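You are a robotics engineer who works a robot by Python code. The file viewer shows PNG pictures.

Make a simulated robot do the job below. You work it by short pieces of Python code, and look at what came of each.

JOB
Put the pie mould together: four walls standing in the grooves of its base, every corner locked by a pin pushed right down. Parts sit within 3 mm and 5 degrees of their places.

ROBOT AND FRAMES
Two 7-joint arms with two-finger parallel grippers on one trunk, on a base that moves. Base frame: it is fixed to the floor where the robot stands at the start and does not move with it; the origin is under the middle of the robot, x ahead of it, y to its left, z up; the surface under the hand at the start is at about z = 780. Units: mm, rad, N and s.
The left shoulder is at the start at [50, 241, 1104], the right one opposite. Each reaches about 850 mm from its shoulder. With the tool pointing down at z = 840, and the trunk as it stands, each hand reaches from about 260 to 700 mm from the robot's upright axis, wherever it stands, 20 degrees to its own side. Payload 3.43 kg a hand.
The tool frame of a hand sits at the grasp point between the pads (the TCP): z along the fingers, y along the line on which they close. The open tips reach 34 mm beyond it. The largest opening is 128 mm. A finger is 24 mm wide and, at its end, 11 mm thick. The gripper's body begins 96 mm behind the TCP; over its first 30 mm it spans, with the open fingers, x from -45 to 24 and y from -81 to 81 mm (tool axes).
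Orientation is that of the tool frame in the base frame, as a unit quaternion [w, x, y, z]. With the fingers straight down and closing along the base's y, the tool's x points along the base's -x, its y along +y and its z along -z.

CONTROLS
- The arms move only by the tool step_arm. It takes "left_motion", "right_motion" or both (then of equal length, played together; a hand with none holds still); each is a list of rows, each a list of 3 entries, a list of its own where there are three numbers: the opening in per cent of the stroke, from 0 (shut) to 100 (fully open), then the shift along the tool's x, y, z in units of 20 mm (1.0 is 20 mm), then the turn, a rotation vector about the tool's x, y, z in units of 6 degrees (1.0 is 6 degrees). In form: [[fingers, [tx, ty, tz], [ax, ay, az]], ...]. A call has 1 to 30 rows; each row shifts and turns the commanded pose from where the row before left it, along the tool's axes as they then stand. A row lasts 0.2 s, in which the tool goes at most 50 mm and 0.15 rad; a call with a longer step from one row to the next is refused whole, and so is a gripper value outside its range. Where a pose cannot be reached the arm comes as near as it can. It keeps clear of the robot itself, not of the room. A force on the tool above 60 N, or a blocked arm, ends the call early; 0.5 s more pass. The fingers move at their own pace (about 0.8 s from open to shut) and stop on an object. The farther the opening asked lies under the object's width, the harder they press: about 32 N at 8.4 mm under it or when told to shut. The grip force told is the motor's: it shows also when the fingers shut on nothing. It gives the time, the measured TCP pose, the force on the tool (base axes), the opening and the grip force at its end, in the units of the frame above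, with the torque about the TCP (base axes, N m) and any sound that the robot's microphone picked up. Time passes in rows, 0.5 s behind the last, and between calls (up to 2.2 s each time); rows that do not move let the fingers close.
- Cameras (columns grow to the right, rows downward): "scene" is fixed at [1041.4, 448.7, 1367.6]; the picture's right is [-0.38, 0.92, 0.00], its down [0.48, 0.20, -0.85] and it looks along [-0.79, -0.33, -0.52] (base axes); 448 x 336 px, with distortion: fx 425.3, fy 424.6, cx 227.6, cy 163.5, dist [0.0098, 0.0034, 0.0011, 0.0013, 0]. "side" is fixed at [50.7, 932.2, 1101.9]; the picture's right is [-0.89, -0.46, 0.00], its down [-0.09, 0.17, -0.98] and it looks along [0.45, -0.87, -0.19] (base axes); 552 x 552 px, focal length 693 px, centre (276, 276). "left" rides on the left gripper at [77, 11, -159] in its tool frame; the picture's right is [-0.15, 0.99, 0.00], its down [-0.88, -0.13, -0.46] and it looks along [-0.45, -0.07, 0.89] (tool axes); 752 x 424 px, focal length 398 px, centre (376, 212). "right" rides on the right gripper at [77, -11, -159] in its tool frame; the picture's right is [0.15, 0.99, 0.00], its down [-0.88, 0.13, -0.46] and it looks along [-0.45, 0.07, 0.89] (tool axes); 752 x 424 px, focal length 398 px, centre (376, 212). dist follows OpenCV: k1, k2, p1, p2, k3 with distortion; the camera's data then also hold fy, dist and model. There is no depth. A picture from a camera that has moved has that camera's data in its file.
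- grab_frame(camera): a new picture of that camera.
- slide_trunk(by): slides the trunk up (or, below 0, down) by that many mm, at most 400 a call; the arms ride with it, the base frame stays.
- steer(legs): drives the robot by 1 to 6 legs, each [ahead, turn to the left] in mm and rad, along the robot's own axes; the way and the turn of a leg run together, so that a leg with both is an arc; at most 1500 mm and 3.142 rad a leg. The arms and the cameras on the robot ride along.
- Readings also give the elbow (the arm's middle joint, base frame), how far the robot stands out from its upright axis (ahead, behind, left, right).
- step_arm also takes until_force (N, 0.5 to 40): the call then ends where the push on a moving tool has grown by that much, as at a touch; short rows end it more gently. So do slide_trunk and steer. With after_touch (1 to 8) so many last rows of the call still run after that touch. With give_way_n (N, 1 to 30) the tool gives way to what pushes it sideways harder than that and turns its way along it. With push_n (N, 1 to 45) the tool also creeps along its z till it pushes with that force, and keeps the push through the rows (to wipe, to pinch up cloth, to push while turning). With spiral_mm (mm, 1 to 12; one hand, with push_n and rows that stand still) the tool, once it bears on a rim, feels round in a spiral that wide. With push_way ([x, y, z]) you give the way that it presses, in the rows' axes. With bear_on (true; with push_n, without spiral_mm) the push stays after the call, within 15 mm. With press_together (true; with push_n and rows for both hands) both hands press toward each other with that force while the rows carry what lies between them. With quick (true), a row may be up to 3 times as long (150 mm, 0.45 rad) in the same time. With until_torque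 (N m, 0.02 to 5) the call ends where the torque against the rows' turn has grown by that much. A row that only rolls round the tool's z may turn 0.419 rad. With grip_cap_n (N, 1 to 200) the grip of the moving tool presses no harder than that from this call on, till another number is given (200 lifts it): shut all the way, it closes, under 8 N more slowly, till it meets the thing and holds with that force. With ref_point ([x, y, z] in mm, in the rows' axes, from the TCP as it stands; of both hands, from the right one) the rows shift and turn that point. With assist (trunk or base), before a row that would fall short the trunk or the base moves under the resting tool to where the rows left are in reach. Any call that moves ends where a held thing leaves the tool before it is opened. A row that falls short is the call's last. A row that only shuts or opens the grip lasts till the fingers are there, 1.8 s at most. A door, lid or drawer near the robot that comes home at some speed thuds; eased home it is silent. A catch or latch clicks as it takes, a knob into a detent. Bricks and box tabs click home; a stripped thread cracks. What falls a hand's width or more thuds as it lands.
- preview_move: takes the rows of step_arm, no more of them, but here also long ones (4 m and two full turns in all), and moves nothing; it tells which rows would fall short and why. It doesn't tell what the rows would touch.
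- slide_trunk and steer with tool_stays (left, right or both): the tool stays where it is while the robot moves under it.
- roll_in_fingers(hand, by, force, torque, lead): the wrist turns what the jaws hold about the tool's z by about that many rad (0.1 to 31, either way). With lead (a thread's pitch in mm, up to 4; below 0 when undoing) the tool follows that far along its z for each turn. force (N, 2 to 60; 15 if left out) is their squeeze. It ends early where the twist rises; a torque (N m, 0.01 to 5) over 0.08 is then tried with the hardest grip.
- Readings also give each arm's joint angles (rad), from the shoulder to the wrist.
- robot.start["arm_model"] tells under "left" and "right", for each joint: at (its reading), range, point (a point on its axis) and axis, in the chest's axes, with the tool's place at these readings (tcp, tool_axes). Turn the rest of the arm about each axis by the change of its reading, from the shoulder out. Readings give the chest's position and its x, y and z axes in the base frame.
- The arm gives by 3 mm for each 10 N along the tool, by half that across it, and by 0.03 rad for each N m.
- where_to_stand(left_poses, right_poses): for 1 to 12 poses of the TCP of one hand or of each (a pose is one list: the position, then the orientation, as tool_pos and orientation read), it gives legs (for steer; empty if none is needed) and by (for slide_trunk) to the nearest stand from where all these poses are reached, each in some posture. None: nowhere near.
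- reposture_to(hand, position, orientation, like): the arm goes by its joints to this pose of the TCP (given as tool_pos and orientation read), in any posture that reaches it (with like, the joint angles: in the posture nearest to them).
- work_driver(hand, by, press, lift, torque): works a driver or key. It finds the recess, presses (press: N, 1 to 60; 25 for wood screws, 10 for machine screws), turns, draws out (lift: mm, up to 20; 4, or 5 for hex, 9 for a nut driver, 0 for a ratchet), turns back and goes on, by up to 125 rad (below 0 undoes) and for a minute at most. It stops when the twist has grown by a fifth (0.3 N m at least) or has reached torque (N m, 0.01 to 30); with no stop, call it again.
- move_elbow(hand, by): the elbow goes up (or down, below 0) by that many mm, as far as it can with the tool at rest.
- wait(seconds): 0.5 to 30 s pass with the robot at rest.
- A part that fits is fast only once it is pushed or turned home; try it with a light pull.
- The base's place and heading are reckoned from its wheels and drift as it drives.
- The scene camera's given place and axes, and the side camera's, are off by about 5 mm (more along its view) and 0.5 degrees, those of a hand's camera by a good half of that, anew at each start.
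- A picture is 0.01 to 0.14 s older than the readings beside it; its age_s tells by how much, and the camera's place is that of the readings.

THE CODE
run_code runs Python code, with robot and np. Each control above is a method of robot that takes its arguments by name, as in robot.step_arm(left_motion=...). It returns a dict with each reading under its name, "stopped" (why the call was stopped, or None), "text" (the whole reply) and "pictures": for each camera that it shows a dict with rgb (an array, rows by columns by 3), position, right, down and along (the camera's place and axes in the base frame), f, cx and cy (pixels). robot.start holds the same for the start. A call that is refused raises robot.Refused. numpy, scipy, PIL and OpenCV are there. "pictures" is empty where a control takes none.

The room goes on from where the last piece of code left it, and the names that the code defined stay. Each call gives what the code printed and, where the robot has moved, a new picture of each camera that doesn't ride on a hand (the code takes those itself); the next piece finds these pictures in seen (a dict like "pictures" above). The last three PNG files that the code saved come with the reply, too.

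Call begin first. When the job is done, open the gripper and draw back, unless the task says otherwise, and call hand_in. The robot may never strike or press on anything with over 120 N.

Request:
begin()

```text
The code runs in /workdir/runs/start0.
time_s: 0.0
left_tool_pos: [324.4, 355.7, 1121.5]
left_orientation: [0.0, 0.0, 1.0, 0.0]
left_contact_force: [0.1, -0.6, 0.3]
left_torque: [-0.02, -0.01, 0.0]
left_grip_width: 127.7
left_gripper_force: 0.0
left_joint angles: [0.042, 2.215, 0.414, 1.885, 2.334, -1.728, 0.504]
left_elbow: [62.2, 480.5, 1296.4]
right_tool_pos: [368.5, 50.8, 1055.2]
right_orientation: [-0.001, 0.001, 1.0, 0.001]
right_contact_force: [-0.6, -0.6, -1.0]
right_torque: [-0.01, 0.01, -0.02]
right_grip_width: 127.9
right_gripper_force: 0.1
right_joint angles: [1.887, 0.045, -1.316, 1.51, -1.26, 1.843, -1.592]
right_elbow: [344.2, -236.1, 1202.9]
trunk travel left (down, up): [-275.0, 126.0]
robot x, y, heading: [0.7, -0.2, -0.001]
stands out: [418.0, 280.0, 558.0, 298.0]
chest position: [0.2, 1.1, 1102.7]
chest axes: [[1.0, 0.0, 0.0], [0.0, 1.0, 0.0], [0.0, 0.0, 1.0]]
at 0 s; pictures: scene, side
```

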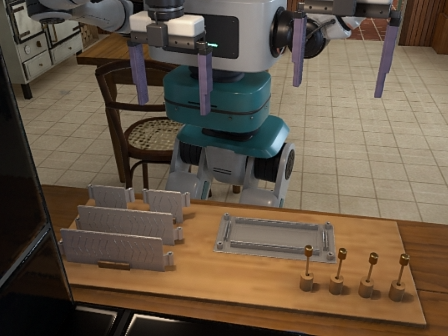

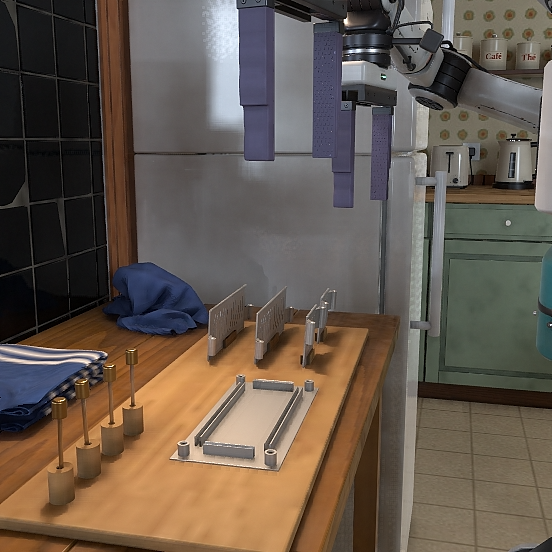

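```python
from PIL import Image
import cv2
print(robot.start.keys())
for k,v in robot.start.items():
    if k not in('pictures','text'): print(k,v)
def save(p,name,scale=1,crop=None):
    im=Image.fromarray(p['rgb'] if isinstance(p,dict) else p)
    if crop: im=im.crop(crop)
    if scale!=1: im=im.resize((int(im.width*scale),int(im.height*scale)),Image.LANCZOS)
    im.save(name)
for c in ['left','right']:
    r=robot.grab_frame(camera=c)
    p=r['pictures'][c]
    print({k:v for k,v in p.items() if k!='rgb'})
    save(p,c+'.png',1.5)
save(robot.start['pictures']['scene'],'sc.png',4,(40,160,440,320))
```

```text
dict_keys(['stopped', 'text', 'time_s', 'left_tool_pos', 'left_orientation', 'left_contact_force', 'left_torque', 'left_grip_width', 'left_gripper_force', 'left_joint angles', 'left_elbow', 'right_tool_pos', 'right_orientation', 'right_contact_force', 'right_torque', 'right_grip_width', 'right_gripper_force', 'right_joint angles', 'right_elbow', 'trunk travel left (down, up)', 'robot x, y, heading', 'stands out', 'chest position', 'chest axes', 'pictures', 'arm_model'])
stopped None
time_s 0.0
left_tool_pos [324.4, 355.7, 1121.5]
left_orientation [0.0, 0.0, 1.0, 0.0]
left_contact_force [0.1, -0.6, 0.3]
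left_torque [-0.02, -0.01, 0.0]
left_grip_width 127.7
left_gripper_force 0.0
left_joint angles [0.042, 2.215, 0.414, 1.885, 2.334, -1.728, 0.504]
left_elbow [62.2, 480.5, 1296.4]
right_tool_pos [368.5, 50.8, 1055.2]
right_orientation [-0.001, 0.001, 1.0, 0.001]
right_contact_force [-0.6, -0.6, -1.0]
right_torque [-0.01, 0.01, -0.02]
right_grip_width 127.9
right_gripper_force 0.1
right_joint angles [1.887, 0.045, -1.316, 1.51, -1.26, 1.843, -1.592]
right_elbow [344.2, -236.1, 1202.9]
trunk travel left (down, up) [-275.0, 126.0]
robot x, y, heading [0.7, -0.2, -0.001]
stands out [418.0, 280.0, 558.0, 298.0]
chest position [0.2, 1.1, 1102.7]
chest axes [[1.0, 0.0, 0.0], [0.0, 1.0, 0.0], [0.0, 0.0, 1.0]]
arm_model {'left': {'at': [0.04189, 2.21517, 0.41329, 1.88513, 2.33263, -1.727, 0.50423], 'range': [[-1.15192, 2.96706], [-0.40143, 2.56563], [-2.56563, 2.56563], [0.03491, 2.51327], [-2.86234, 2.86234], [-2.00713, 2.00713], [-3.00197, 3.00197]], 'point': [[50.0, 176.8, 0.0], [50.0, 241.2, 0.0], [47.7, 315.5, 55.8], [60.2, 484.2, 193.2], [148.4, 452.1, 221.8], [324.9, 354.9, 253.7], [324.9, 354.9, 198.7]], 'axis': [[0.0, -1.0, 0.0], [0.9991, 0.0, 0.0419], [0.0252, -0.7995, -0.6001], [0.432, 0.5501, -0.7147], [-0.8652, 0.4766, -0.1561], [-0.4825, -0.8759, 0.0], [-0.0004, 0.0002, 1.0]], 'slides': [False, False, False, False, False, False, False], 'tcp': [325.0, 354.9, 17.7], 'tool_axes': [[-1.0, -0.0006, -0.0004], [-0.0006, 1.0, -0.0002], [0.0004, -0.0002, -1.0]]}, 'right': {'at': [1.88635, 0.04503, -1.31668, 1.51058, -1.26048, 1.84342, -1.59104], 'range': [[-1.15192, 2.96706], [-0.40143, 2.56563], [-2.56563, 2.56563], [0.03491, 2.51327], [-2.86234, 2.86234], [-2.00713, 2.00713], [-3.00197, 3.00197]], 'point': [[50.0, -176.7, 0.0], [50.0, -241.1, 0.0], [138.3, -245.3, 28.8], [343.7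, -235.8, 101.2], [364.7, -145.4, 133.0], [368.9, 50.9, 188.2], [368.9, 51.0, 133.2]], 'axis': [[0.0, -1.0, 0.0], [0.3103, 0.0, -0.9506], [0.9497, -0.045, 0.31], [-0.3111, -0.2511, 0.9166], [0.0207, 0.9625, 0.2706], [-0.9998, 0.0216, -0.0004], [0.0004, 0.0015, -1.0]], 'slides': [False, False, False, False, False, False, False], 'tcp': [369.0, 51.3, -47.8], 'tool_axes': [[-1.0, 0.0013, -0.0004], [0.0013, 1.0, 0.0015], [0.0004, 0.0015, -1.0]]}}
{'position': array([ 247.4,  367.9, 1281.7]), 'right': array([ 1.468e-01,  9.892e-01, -2.000e-04]), 'down': array([ 0.8799, -0.1304,  0.4568]), 'along': array([ 0.4518, -0.0671, -0.8896]), 'f': 397.9, 'cx': 376.0, 'cy': 212.0, 'age_s': 0.049}
{'position': array([ 293.5,   39.4, 1214. ]), 'right': array([-1.444e-01,  9.895e-01,  5.000e-04]), 'down': array([0.8801, 0.1282, 0.4572]), 'along': array([ 0.4523,  0.0665, -0.8893]), 'f': 397.9, 'cx': 376.0, 'cy': 212.0, 'age_s': 0.037}
at 0 s; pictures: left.png, right.png, sc.png
```

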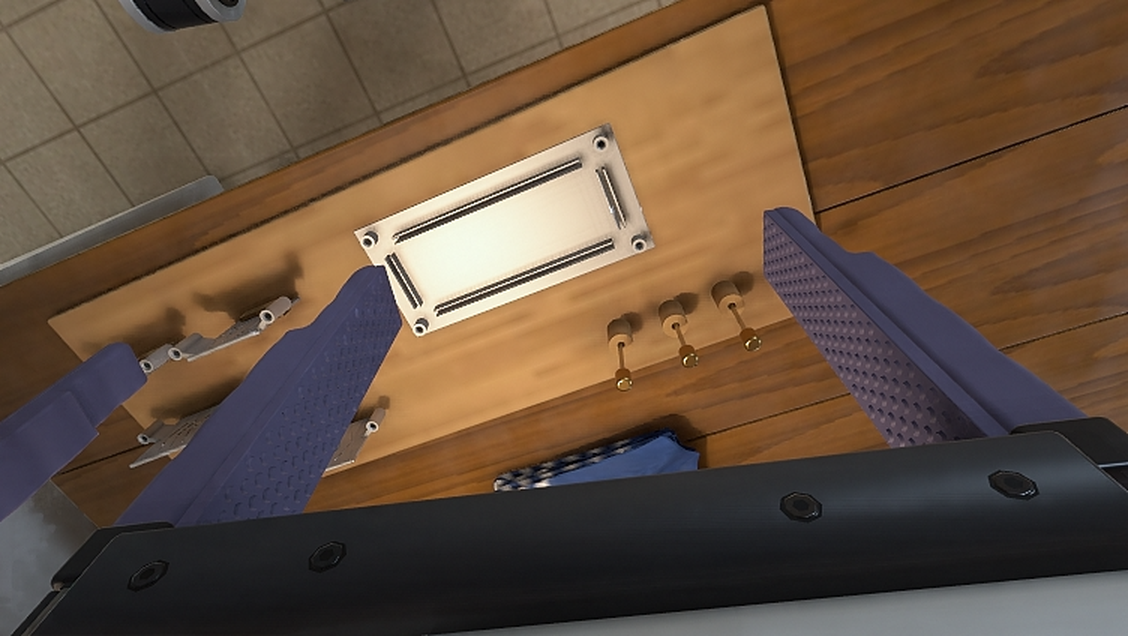

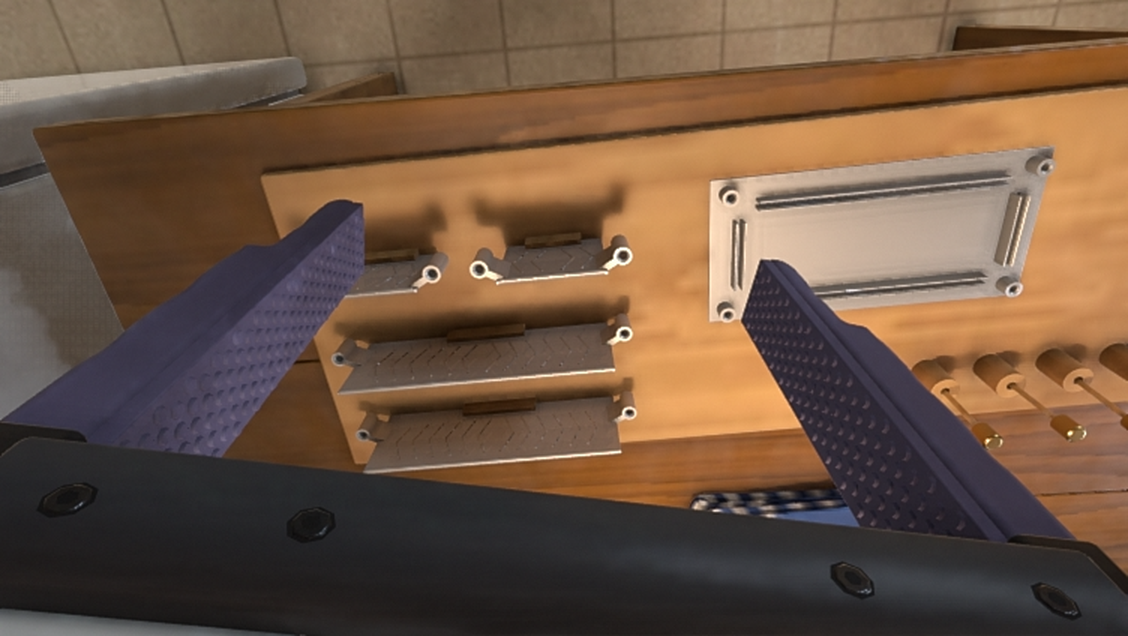

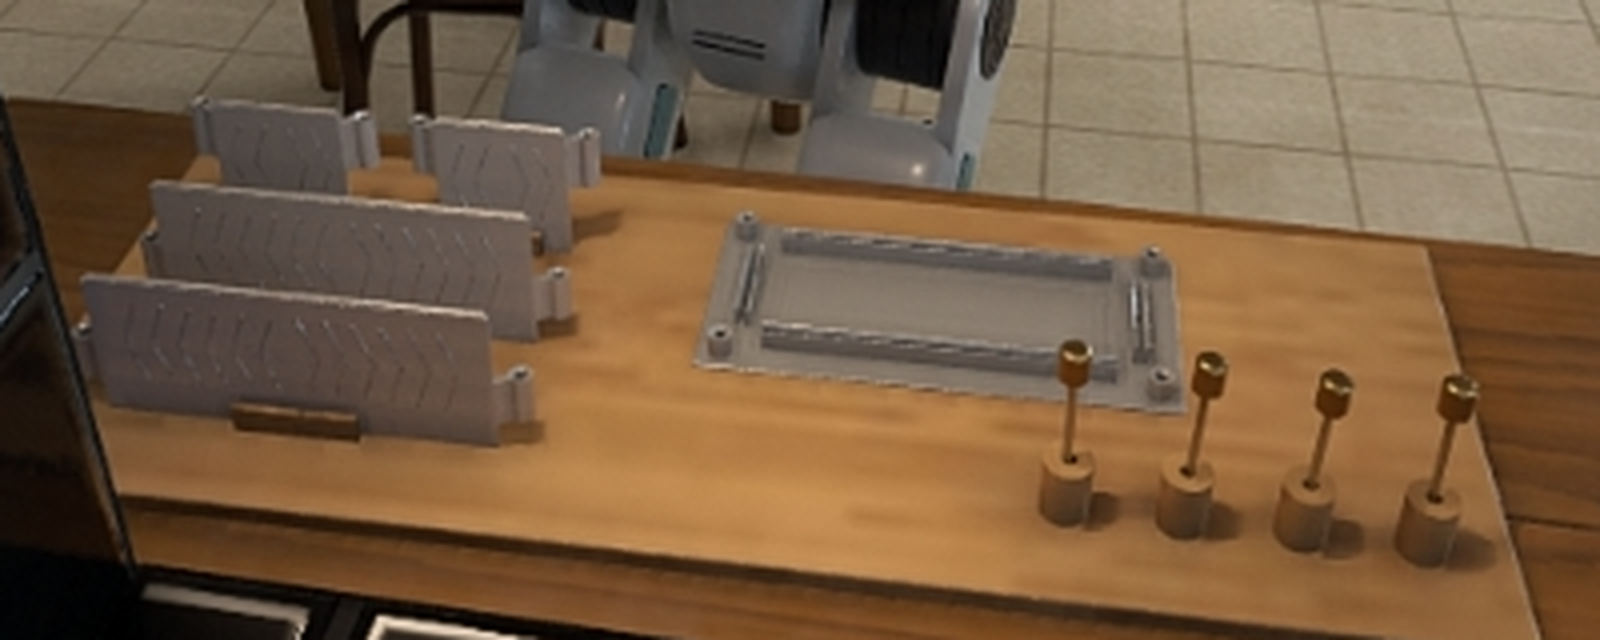

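```python
from scipy.spatial.transform import Rotation as Rot
from PIL import ImageDraw
np.set_printoptions(precision=2,suppress=True,linewidth=150)
def ray(p,u,v):
    x=(u-p['cx'])/p['f']; y=(v-p['cy'])/p.get('fy',p['f'])
    d=np.array(p['along'])+x*np.array(p['right'])+y*np.array(p['down'])
    return np.array(p['position'],float),d/np.linalg.norm(d)
def onz(p,u,v,z):
    o,d=ray(p,u,v); return o+d*(z-o[2])/d[2]
def proj(p,X):
    d=np.array(X,float)-p['position']
    z=d@p['along']
    return np.stack([p['cx']+p['f']*(d@p['right'])/z,p['cy']+p.get('fy',p['f'])*(d@p['down'])/z],-1)
def tri(obs):
    A=np.zeros((3,3));b=np.zeros(3)
    for p,u,v in obs:
        o,d=ray(p,u,v);M=np.eye(3)-np.outer(d,d);A+=M;b+=M@o
    X=np.linalg.solve(A,b)
    return X,[proj(p,X)-[u,v] for p,u,v in obs]
def grab(c): return robot.grab_frame(camera=c)['pictures'][c]
L0=grab('left');R0=grab('right');S0=robot.start['pictures']['side'];C0=robot.start['pictures']['scene']
print({k:v for k,v in C0.items() if k!='rgb'})
print({k:v for k,v in S0.items() if k!='rgb'})
for n,l,r in [('s -x -y',(369,239),(730,197)),('s +x -y',(421,326),(727,314)),('s -x +y',(601,144),(1045,166)),('s +x +y',(640,245),(1013,288)),('c1',(354,231),(710,181)),('c2',(609,123),(1054,148)),('pin1',(624,384),(993,440))]:
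    print(n,tri([(L0,l[0]/1.5,l[1]/1.5),(R0,r[0]/1.5,r[1]/1.5)]))
save(S0,'sd.png',4,(30,270,350,520))
save(R0,'r.png',5,(200,120,450,330))
```

```text
{'position': array([1041.4,  448.7, 1367.6]), 'right': array([-0.38,  0.92,  0.  ]), 'down': array([ 0.48,  0.2 , -0.85]), 'along': array([-0.79, -0.33, -0.52]), 'f': 425.3, 'cx': 227.6, 'cy': 163.5, 'fy': 424.6, 'dist': array([0.01, 0.  , 0.  , 0.  , 0.  ]), 'model': 'radial', 'age_s': 0.021}
{'position': array([  50.7,  932.2, 1101.9]), 'right': array([-0.89, -0.46,  0.  ]), 'down': array([-0.09,  0.17, -0.98]), 'along': array([ 0.45, -0.87, -0.19]), 'f': 692.6, 'cx': 276.0, 'cy': 276.0, 'age_s': 0.039}
s -x -y (array([394.89, 175.41, 791.44]), [array([-0.14, -0.63]), array([-0.05,  0.73])])
s +x -y (array([485.53, 198.24, 791.8 ]), [array([0.11, 0.31]), array([ 0.07, -0.41])])
s -x +y (array([341.69, 382.87, 799.31]), [array([-0.37, -1.79]), array([-0.46,  2.05])])
s +x +y (array([431.18, 405.96, 799.06]), [array([-0.15, -1.07]), array([-0.14,  1.18])])
c1 (array([388.18, 160.88, 782.04]), [array([-0.27, -0.98]), array([-0.09,  1.17])])
c2 (array([329.44, 391.54, 788.34]), [array([-0.2 , -1.07]), array([-0.29,  1.22])])
pin1 (array([515.71, 376.44, 880.96]), [array([-0.04, -0.71]), array([0.02, 0.8 ])])
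at 0 s; pictures: sd.png, r.png
```

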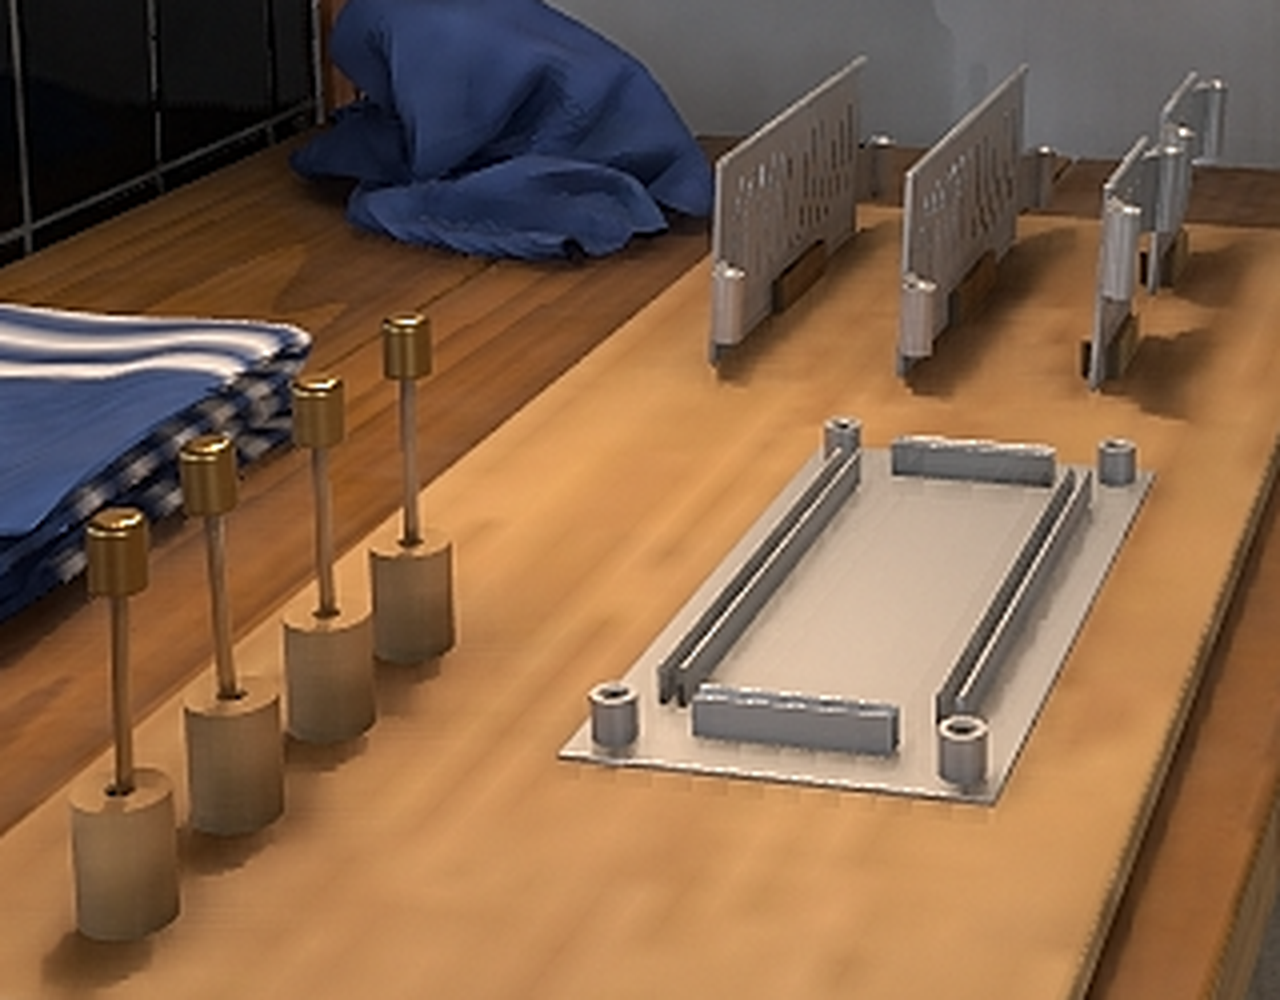

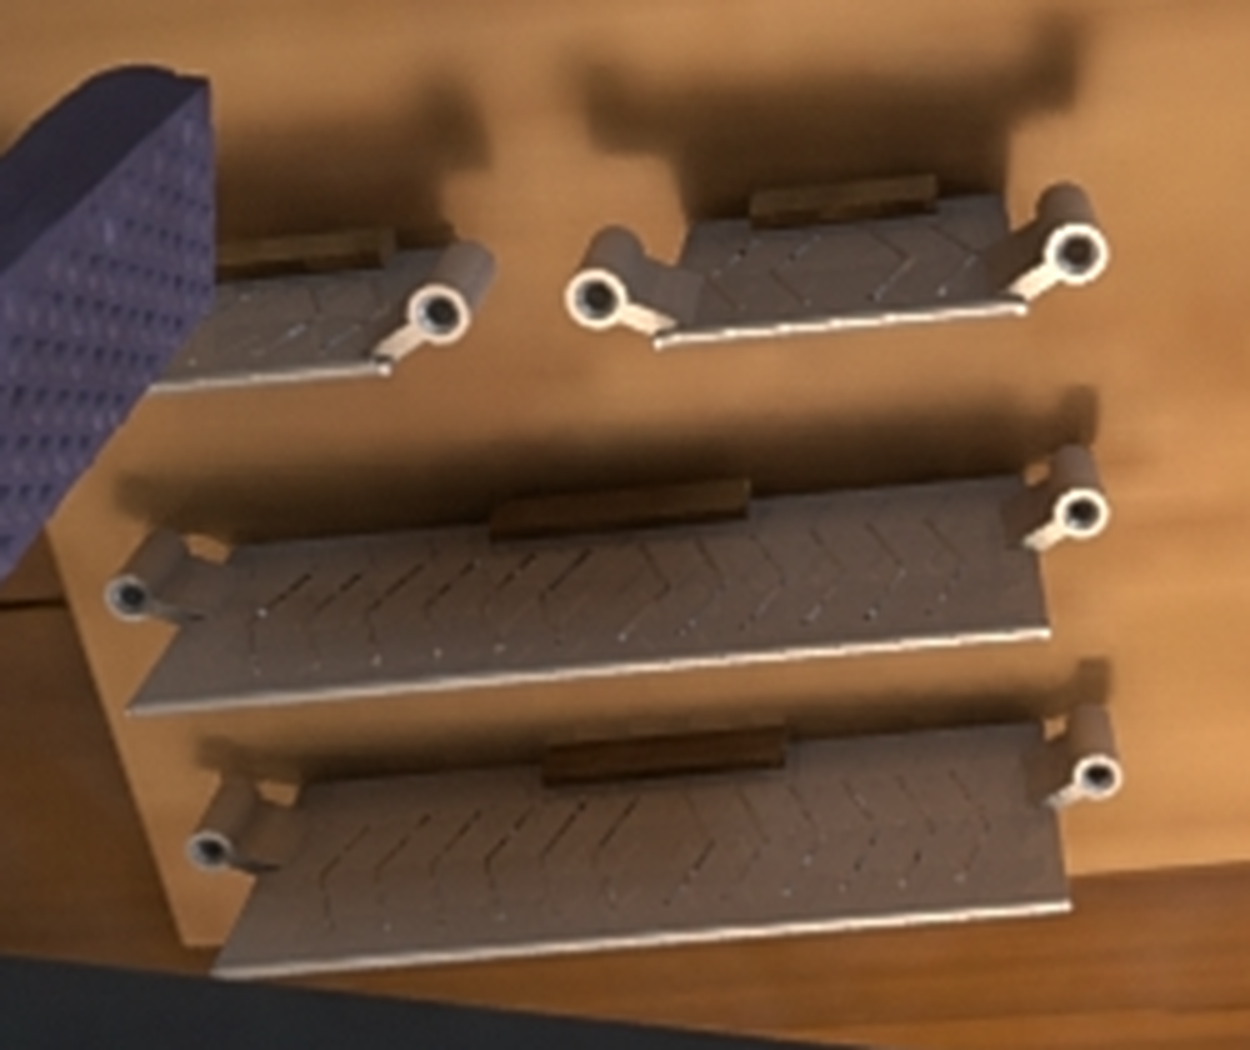

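```python
import time,pickle
ST={'r':robot.start}
R0m=np.diag([-1.,1,-1])
def Rz(d): return Rot.from_euler('z',d,degrees=True).as_matrix()
def Ry(d): return Rot.from_euler('y',d,degrees=True).as_matrix()
def Rx(d): return Rot.from_euler('x',d,degrees=True).as_matrix()
def ori(psi,pitch=0,roll=0): return Rz(psi)@Ry(pitch)@Rx(roll)@R0m
def q2R(q): return Rot.from_quat([q[1],q[2],q[3],q[0]]).as_matrix()
def R2q(R):
    q=Rot.from_matrix(R).as_quat(); return [float(q[3]),float(q[0]),float(q[1]),float(q[2])]
def pose(h,r=None):
    r=r or ST['r']; return np.array(r[h+'_tool_pos'],float),q2R(r[h+'_orientation'])
def ypr(R): return Rot.from_matrix(R@R0m).as_euler('ZYX',degrees=True)
GR={'left':100,'right':100}
def mkrows(p0,Ra,p1,Rb,g,step=30,astep=0.12,nmin=1):
    rv=Rot.from_matrix(Ra.T@Rb).as_rotvec()
    n=max(nmin,int(np.ceil(np.linalg.norm(p1-p0)/step)),int(np.ceil(np.linalg.norm(rv)/astep)))
    rows=[];R=Ra.copy();dR=Rot.from_rotvec(rv/n).as_matrix()
    for i in range(n):
        rows.append([float(g),[float(x) for x in R.T@(p1-p0)/n/20],[float(x) for x in rv/n/np.radians(6)]]);R=R@dR
    return rows
def rep(h,r=None):
    r=r or ST['r'];p,R=pose(h,r)
    print(h,'t',r['time_s'],'pos',p,'ypr',ypr(R),'F',r[h+'_contact_force'],'T',r[h+'_torque'],'w',r[h+'_grip_width'],r[h+'_gripper_force'],'stop',r['stopped'])
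def step(h,rows,**kw):
    r=robot.step_arm(**{h+'_motion':rows},**kw);ST['r']=r
    if r['stopped']: print('STOPPED',r['stopped'])
    return r
def goto(h,p,R=None,g=None,st=30,astep=0.12,quiet=False,nmin=1,**kw):
    if g is not None: GR[h]=g
    p0,Ra=pose(h)
    if R is None:R=Ra
    rows=mkrows(p0,Ra,np.array(p,float),R,GR[h],st,astep,nmin)
    for i in range(0,len(rows),30):
        r=step(h,rows[i:i+30],**kw)
        if r['stopped']:break
    if not quiet: rep(h)
    return r
def prev(h,poses):
    p0,Ra=pose(h);rows=[]
    for p,R in poses:
        rows+=mkrows(p0,Ra,np.array(p,float),R,GR[h],200,0.6);p0,Ra=np.array(p,float),R
    r=robot.preview_move(**{h+'_motion':rows});print(r['text'])
PICS={}
def snap(h,name):
    r=robot.grab_frame(camera=h);p=r['pictures'][h];p['hand']=h
    if h in('left','right'):
        p['tp'],p['tR']=pose(h)
    PICS[name]=p;return p
snap('left','L0');snap('right','R0')
TH=14.3
prev('left',[([400,330,930],ori(TH))])
prev('right',[([480,0,940],ori(TH))])
r=goto('right',[480,0,950],ori(TH))
print(r['text'])
r=goto('left',[410,300,900],ori(TH))
print(r['text'])
save(snap('left','L1'),'left.png',2)
save(snap('right','R1'),'right.png',2)
```

```text
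every row is in reach
every row is in reach
right t 1.7 pos [481.2  -0.2 951.7] ypr [14.25  0.11  0.01] F [1.1, -0.1, -0.2] T [-0.02, -0.02, 0.05] w 127.9 0.1 stop None
time_s: 1.7
left_tool_pos: [324.3, 355.7, 1121.6]
left_orientation: [0.0, 0.0, 1.0, 0.0]
left_contact_force: [0.6, -0.1, 0.0]
left_torque: [0.0, 0.02, 0.0]
left_grip_width: 127.7
left_gripper_force: 0.0
left_joint angles: [0.042, 2.215, 0.412, 1.887, 2.332, -1.726, 0.504]
left_elbow: [62.2, 480.5, 1296.4]
right_tool_pos: [481.2, -0.2, 951.7]
right_orientation: [-0.001, -0.124, 0.992, 0.0]
right_contact_force: [1.1, -0.1, -0.2]
right_torque: [-0.02, -0.02, 0.05]
right_grip_width: 127.9
right_gripper_force: 0.1
right_joint angles: [1.747, 0.159, -1.552, 1.347, -1.408, 1.656, -2.194]
right_elbow: [355.0, -269.0, 1157.5]
right joints allow a turn about the tool's z of: [5.585, -0.698]
trunk travel left (down, up): [-275.0, 126.0]
robot x, y, heading: [0.7, -0.2, -0.001]
stands out: [529.0, 280.0, 559.0, 329.0]
chest position: [-0.3, 0.2, 1104.5]
chest axes: [[1.0, 0.0, 0.0], [0.0, 1.0, 0.0], [0.0, 0.0, 1.0]]
left t 4.0 pos [411.6 299.5 898.9] ypr [14.36  0.13 -0.1 ] F [-0.7, 0.0, 0.0] T [0.0, 0.0, 0.04] w 127.7 0.1 stop None
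time_s: 4.0
left_tool_pos: [411.6, 299.5, 898.9]
left_orientation: [-0.001, -0.125, 0.992, -0.001]
left_contact_force: [-0.7, 0.0, 0.0]
left_torque: [0.0, 0.0, 0.04]
left_grip_width: 127.7
left_gripper_force: 0.1
left_joint angles: [-0.62, 2.351, 0.428, 1.983, 2.065, -1.054, 0.935]
left_elbow: [197.1, 458.4, 1272.9]
right_tool_pos: [480.6, 0.9, 951.5]
right_orientation: [0.001, -0.124, 0.992, 0.0]
right_contact_force: [0.1, 0.4, -0.1]
right_torque: [-0.02, -0.02, 0.0]
right_grip_width: 127.9
right_gripper_force: 0.1
right_joint angles: [1.751, 0.159, -1.552, 1.351, -1.408, 1.656, -2.189]
right_elbow: [355.0, -269.0, 1157.5]
left joints allow a turn about the tool's z of: [4.014, -2.094]
trunk travel left (down, up): [-275.0, 126.0]
robot x, y, heading: [0.7, -0.2, -0.001]
stands out: [528.0, 280.0, 530.0, 329.0]
chest position: [0.6, -0.1, 1104.2]
chest axes: [[1.0, 0.0, 0.0003], [0.0, 1.0, 0.0], [-0.0003, 0.0, 1.0]]
at 4 s; pictures: scene, side, left.png, right.png
```

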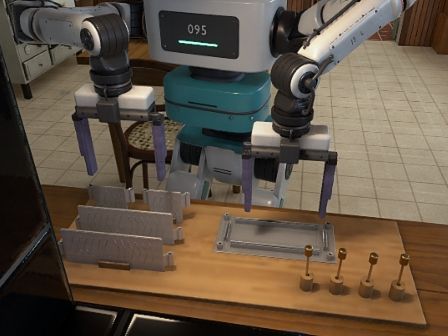

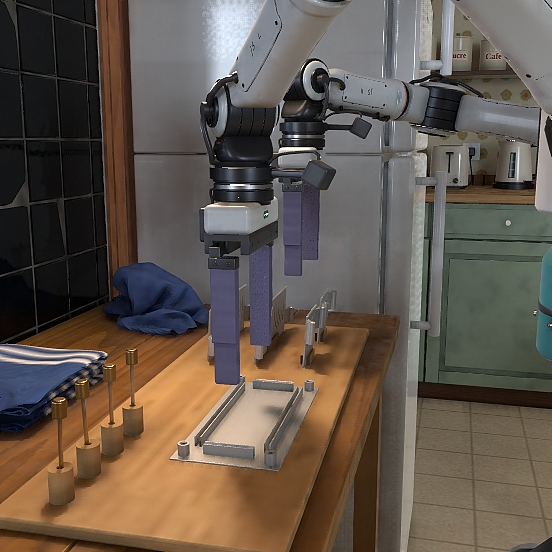

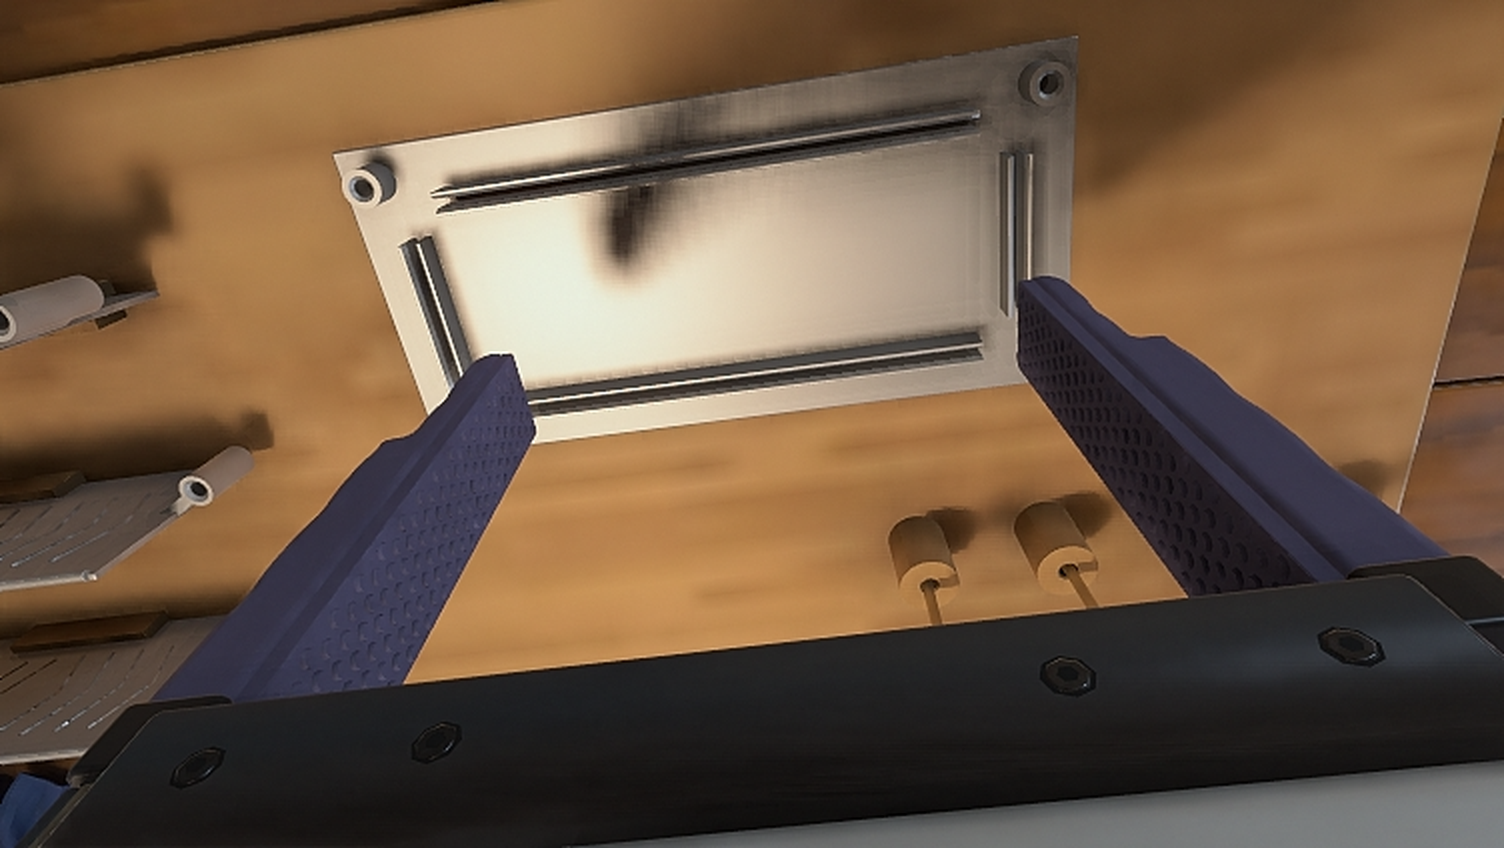

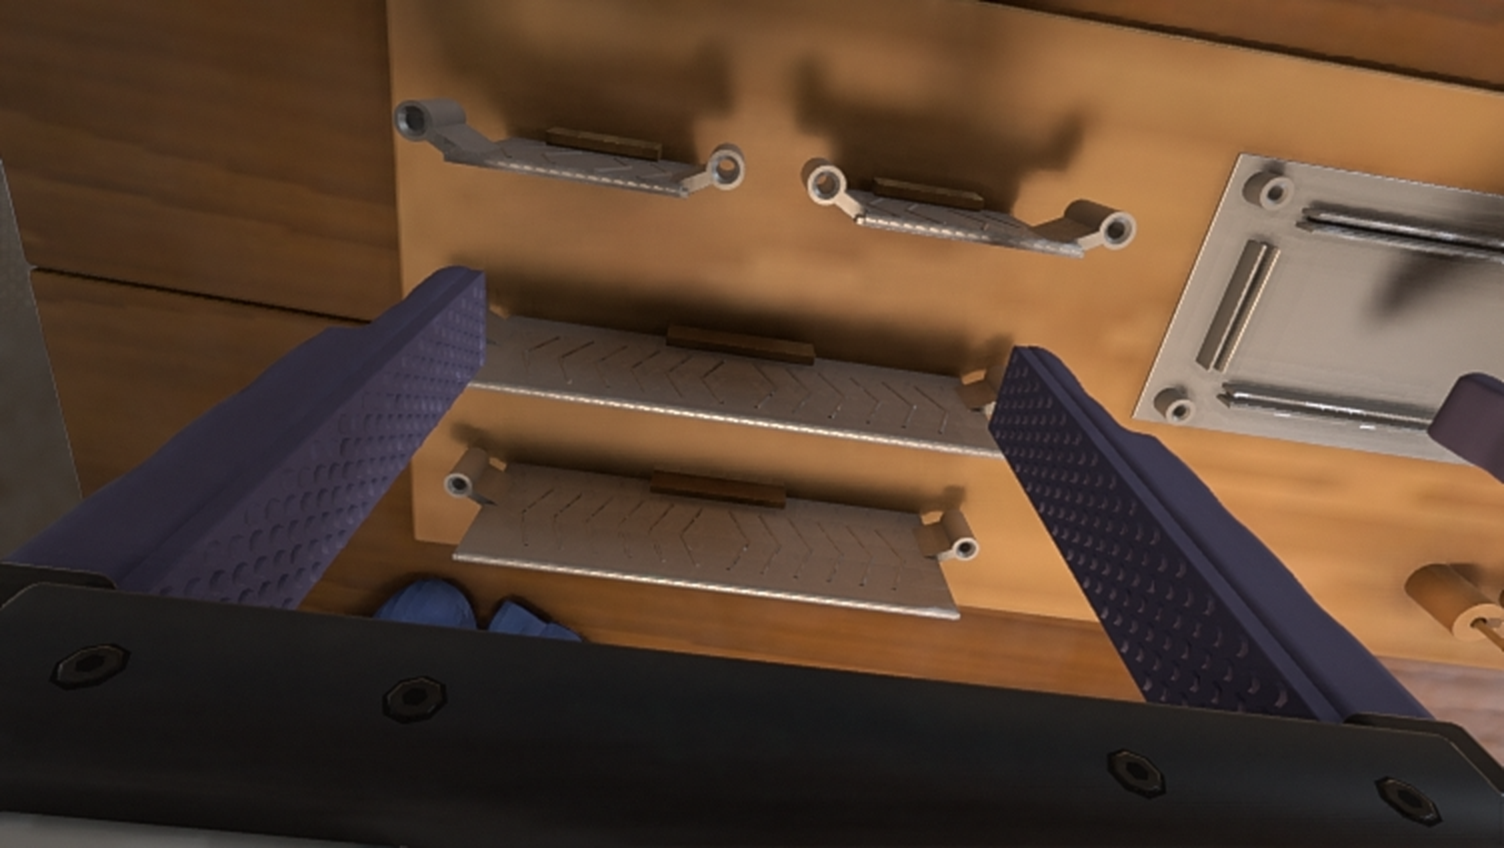

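```python
# track commanded pose
CMD={'left':(np.array([410,300,900.]),ori(TH)),'right':(np.array([480,0,950.]),ori(TH))}
def go(h,p=None,R=None,g=None,st=30,astep=0.12,quiet=False,nmin=1,settle=1,**kw):
    if g is not None: GR[h]=g
    p0,Ra=CMD[h]
    if R is None:R=Ra
    p=p0.copy() if p is None else np.array(p,float)
    rows=mkrows(p0,Ra,p,R,GR[h],st,astep,nmin)+[[float(GR[h]),[0,0,0],[0,0,0]]]*settle
    for i in range(0,len(rows),30):
        r=step(h,rows[i:i+30],**kw)
        if r['stopped']:break
    pm,Rm=pose(h)
    if r['stopped']: CMD[h]=(pm,Rm)
    else: CMD[h]=(p,R)
    if not quiet:
        print(h,'t',r['time_s'],'pos',pm,'err',pm-p,'aerr',np.degrees(Rot.from_matrix(Rm@R.T).as_rotvec()),'F',r[h+'_contact_force'],'T',r[h+'_torque'],'w',r[h+'_grip_width'],r[h+'_gripper_force'],'j7',r[h+'_joint angles'][6])
    for l in r['text'].split('\n'):
        if any(w in l for w in('sound','short','heard','reach')): print('   !',l)
    return r
def snap(h,name):
    r=robot.grab_frame(camera=h);p=r['pictures'][h];p['hand']=h
    if h in('left','right'):
        p['tp'],p['tR']=pose(h);p['cp'],p['cR']=CMD[h]
    p['poses']={k:(pose(k),CMD[k]) for k in CMD}
    PICS[name]=p;return p
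snap('left','L1');snap('right','R1')
go('right',[500,-30,950],ori(TH-35));snap('right','R2')
go('right',[500,60,950],ori(TH+20));snap('right','R3')
go('right',[540,20,940],ori(TH));snap('right','R4')
go('right',[420,-170,1020],ori(0))
go('left',[465,305,915],ori(TH));snap('left','L2')
go('left',[425,250,920],ori(TH-90));snap('left','L3')
go('left',[440,270,930],ori(TH-45));snap('left','L4')
go('left',[430,330,930],ori(TH+45));snap('left','L5')
go('left',[400,340,930],ori(TH+90));snap('left','L6')
def sheet(names,fn,cols=2,scale=1):
    ims=[PICS[n]['rgb'] for n in names]
    while len(ims)%cols: ims.append(np.zeros_like(ims[0]))
    save(np.vstack([np.hstack(ims[i:i+cols]) for i in range(0,len(ims),cols)]),fn,scale)
sheet(['L2','L3','L4','L5','L6','R2','R3','R4'],'a.png')
```

```text
right t 5.6 pos [501.  -29.7 949.4] err [ 1.   0.3 -0.6] aerr [-0.11  0.02 -0.17] F [-0.6, 0.3, 0.0] T [0.01, 0.01, 0.02] w 127.9 0.0 j7 -1.665
right t 7.5 pos [501.4  61.6 950.2] err [1.4 1.6 0.2] aerr [ 0.07 -0.22  0.36] F [-0.5, 0.7, 0.1] T [0.02, -0.02, 0.01] w 127.9 0.1 j7 -2.62
right t 8.6 pos [541.   20.2 940.8] err [1.  0.2 0.8] aerr [ 0.01 -0.11 -0.16] F [-0.3, 0.6, -1.4] T [-0.02, 0.01, 0.0] w 127.9 0.0 j7 -2.414
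right t 10.7 pos [ 418.7 -169.3 1022. ] err [-1.3  0.7  2. ] aerr [ 0.11 -0.34  0.  ] F [-0.3, -0.4, 0.2] T [0.02, 0.03, -0.01] w 127.9 0.1 j7 -1.981
left t 11.5 pos [465.4 304.5 912.3] err [ 0.4 -0.5 -2.7] aerr [-0.01  0.11  0.06] F [-0.2, 0.1, -0.2] T [0.0, 0.0, 0.01] w 127.7 0.0 j7 0.829
left t 14.9 pos [425.4 250.7 922.1] err [0.4 0.7 2.1] aerr [ 0.09 -0.07 -0.08] F [0.7, 0.2, -0.2] T [0.01, -0.02, -0.01] w 127.7 0.1 j7 -0.459
left t 16.8 pos [441.8 268.8 932.2] err [ 1.8 -1.2  2.2] aerr [-0.08  0.14  0.32] F [0.0, 0.1, 0.3] T [0.0, -0.02, -0.01] w 127.7 0.1 j7 0.209
left t 20.0 pos [430.2 329.3 930.4] err [ 0.2 -0.7  0.4] aerr [-0.1  -0.06  0.03] F [-0.4, 0.2, 0.7] T [0.01, -0.06, -0.02] w 127.7 0.0 j7 1.595
left t 21.9 pos [400.7 338.7 931. ] err [ 0.7 -1.3  1. ] aerr [-0.16 -0.02  0.24] F [0.3, 0.0, -0.5] T [-0.01, -0.01, 0.02] w 127.7 0.2 j7 2.372
at 22 s; pictures: scene, side, a.png
```

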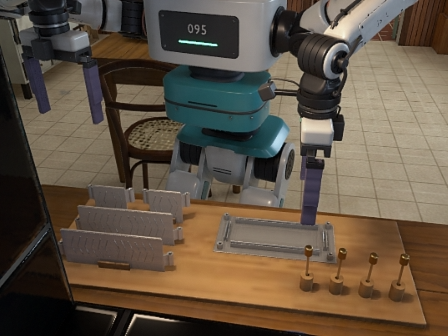

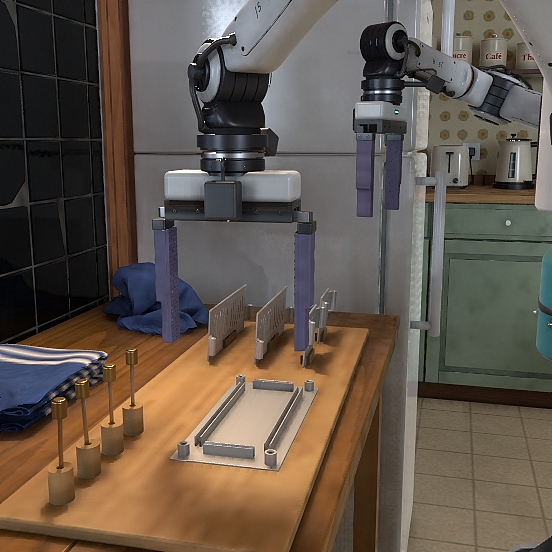

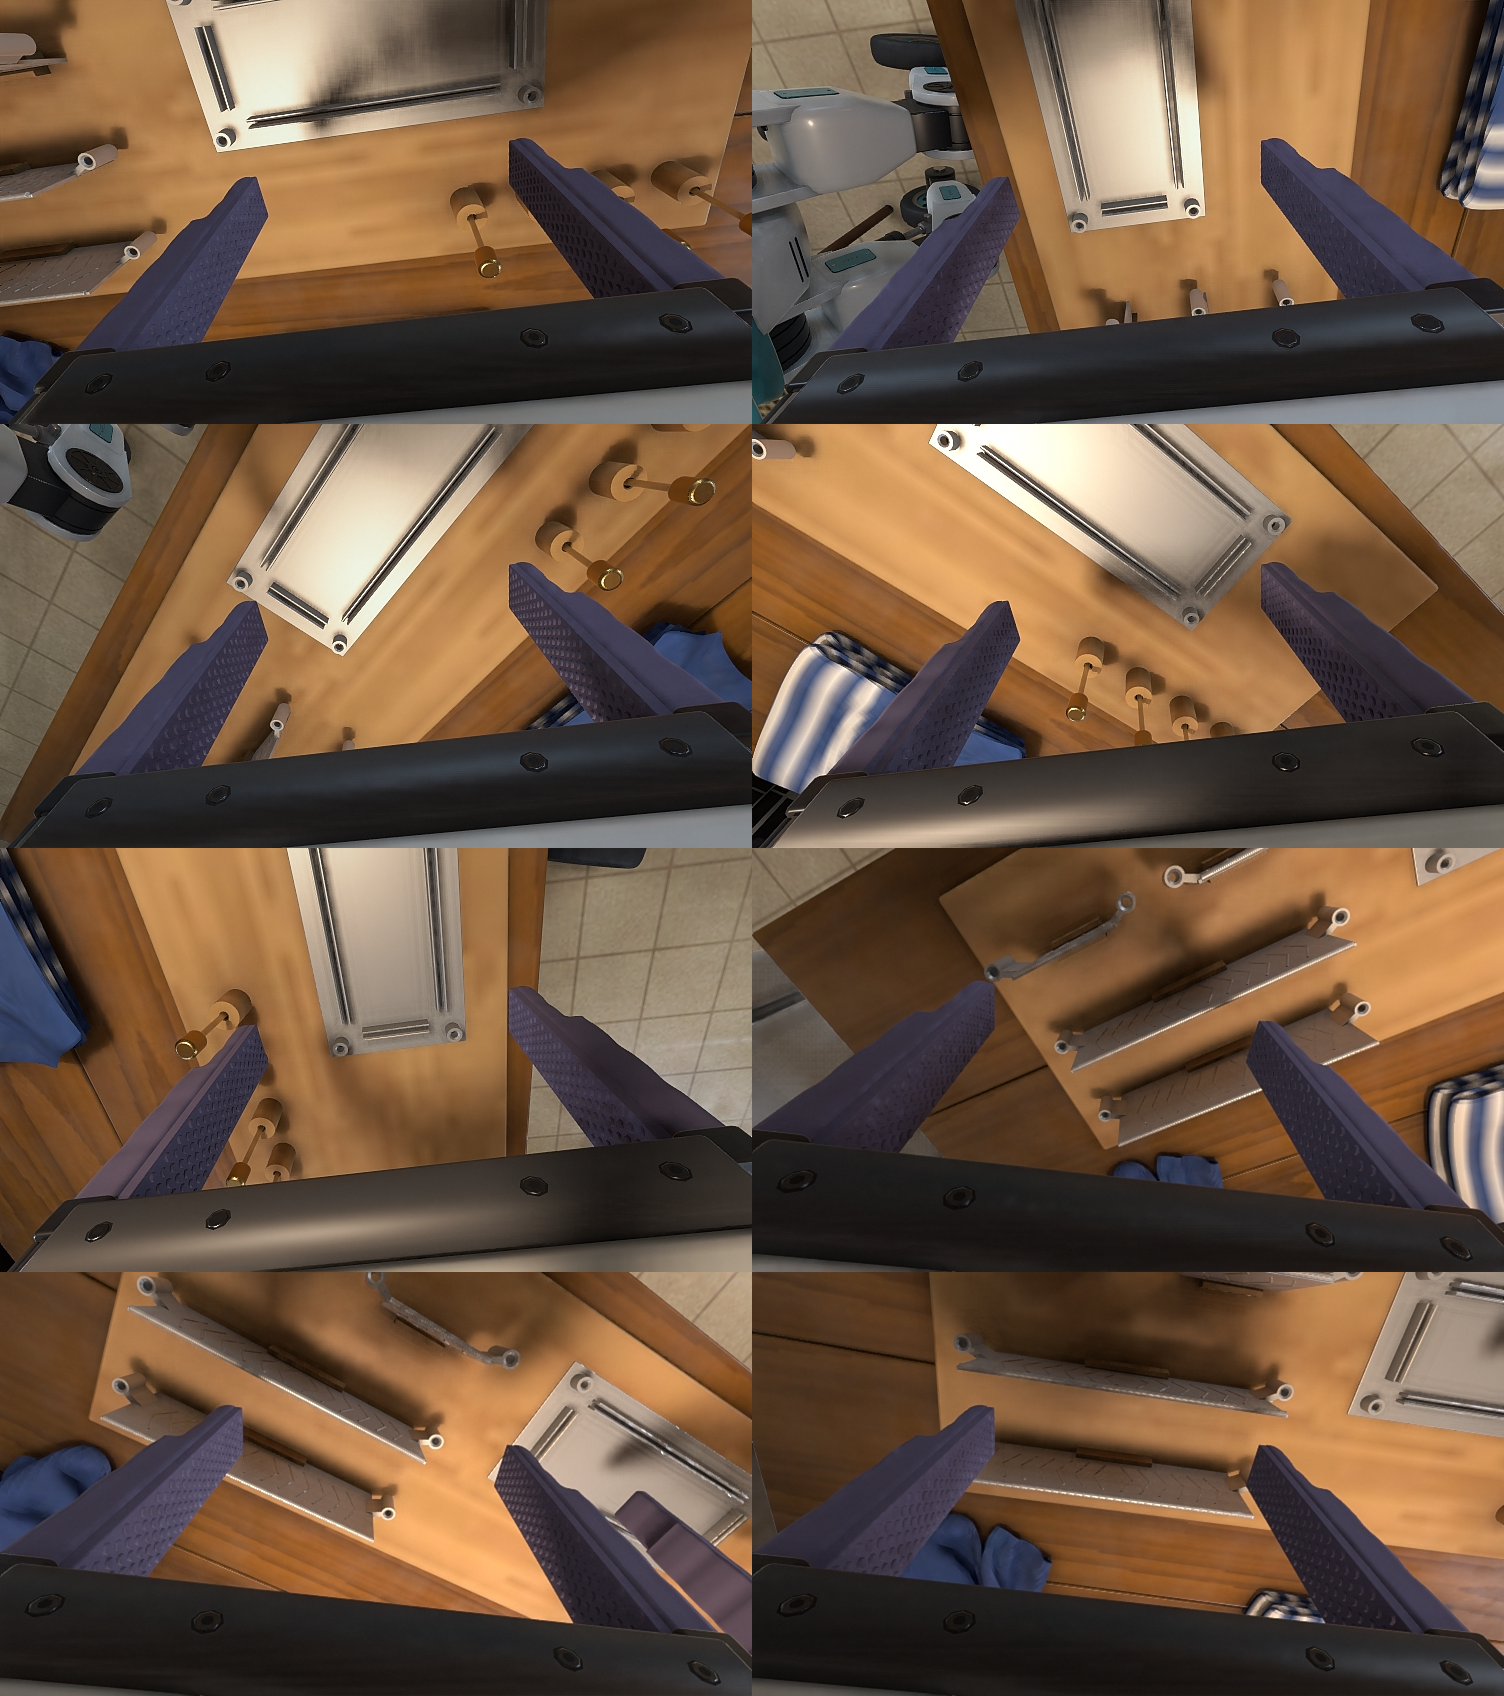

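```python
go('left',[385,385,945],ori(TH+90,8));snap('left','L7')
go('left',[440,130,950],ori(TH+90));snap('left','L8')
go('left',[470,60,950],ori(TH+90));snap('left','L9')
go('left',[490,50,950],ori(TH+30));snap('left','L10')
go('left',[490,20,950],ori(TH));snap('left','L11')
go('left',[490,-30,950],ori(TH-50));snap('left','L12')
go('left',[490,-50,950],ori(TH-90));snap('left','L13')
go('left',[450,130,950],ori(TH-90));snap('left','L14')
sheet(['L7','L8','L9','L10','L11','L12','L13','L14'],'a.png')
```

```text
left t 22.9 pos [386.4 383.9 946.6] err [ 1.4 -1.1  1.6] aerr [ 0.02 -0.29  0.14] F [-0.2, -0.2, 0.4] T [0.03, 0.01, -0.01] w 127.7 0.1 j7 2.192
left t 25.2 pos [439.1 131.8 951.3] err [-0.9  1.8  1.3] aerr [ 0.23  0.11 -0.01] F [0.0, 0.2, 0.2] T [0.0, -0.01, 0.03] w 127.7 0.2 j7 2.96
left t 25.6 pos [441.2 129.5 950.9] err [-28.8  69.5   0.9] aerr [ 0.14  0.18 -0.08] F [0.3, 0.0, 1.0] T [0.01, 0.03, 0.01] w 127.7 0.1 j7 2.958
   ! left hand out of reach, approached as far as the arm can: row 1 (row 1: joint 1, 2 at its end (1 is at the shoulder); short by 26.0 mm and 0.0 rad)
left t 26.4 pos [444.2 130.  950.7] err [-45.8  80.    0.7] aerr [-0.31  0.13 46.51] F [0.6, 1.1, -1.0] T [0.01, 0.07, 0.0] w 127.7 0.0 j7 2.717
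   ! left hand out of reach, approached as far as the arm can: row 3 (row 3: joint 1, 2 at its end (1 is at the shoulder); short by 4.0 mm and 0.122 rad)
left t 27.1 pos [444.5 129.1 948.9] err [-45.5 109.1  -1.1] aerr [-0.81  0.52 73.59] F [0.2, 0.0, 0.3] T [-0.02, -0.03, -0.03] w 127.7 0.1 j7 2.663
   ! left hand out of reach, approached as far as the arm can: row 1 (row 1: joint 1, 2 at its end (1 is at the shoulder); short by 5.0 mm and 0.052 rad)
left t 27.5 pos [445.9 129.8 950.9] err [-44.1 159.8   0.9] aerr [ -1.1    0.21 120.59] F [-0.4, 0.3, -0.4] T [0.03, -0.01, 0.0] w 127.7 0.1 j7 2.613
   ! left hand out of reach, approached as far as the arm can: row 1 (row 1: joint 1, 2 at its end (1 is at the shoulder); short by 5.0 mm and 0.052 rad)
left t 29.0 pos [465.1 140.4 951.2] err [-24.9 190.4   1.2] aerr [ -0.99   0.77 120.36] F [-0.6, 0.5, 0.1] T [0.01, -0.02, -0.02] w 127.7 0.1 j7 1.838
left t 29.6 pos [457.1 134.7 950.7] err [7.1 4.7 0.7] aerr [ -1.29   0.83 120.51] F [0.5, 0.3, 0.0] T [-0.04, 0.02, 0.0] w 127.7 0.0 j7 1.873
   ! left hand out of reach, approached as far as the arm can: row 1 (row 1: joint 1, 2 at its end (1 is at the shoulder); short by 18.0 mm and 0.0 rad)
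at 30 s; pictures: scene, side, a.png
```

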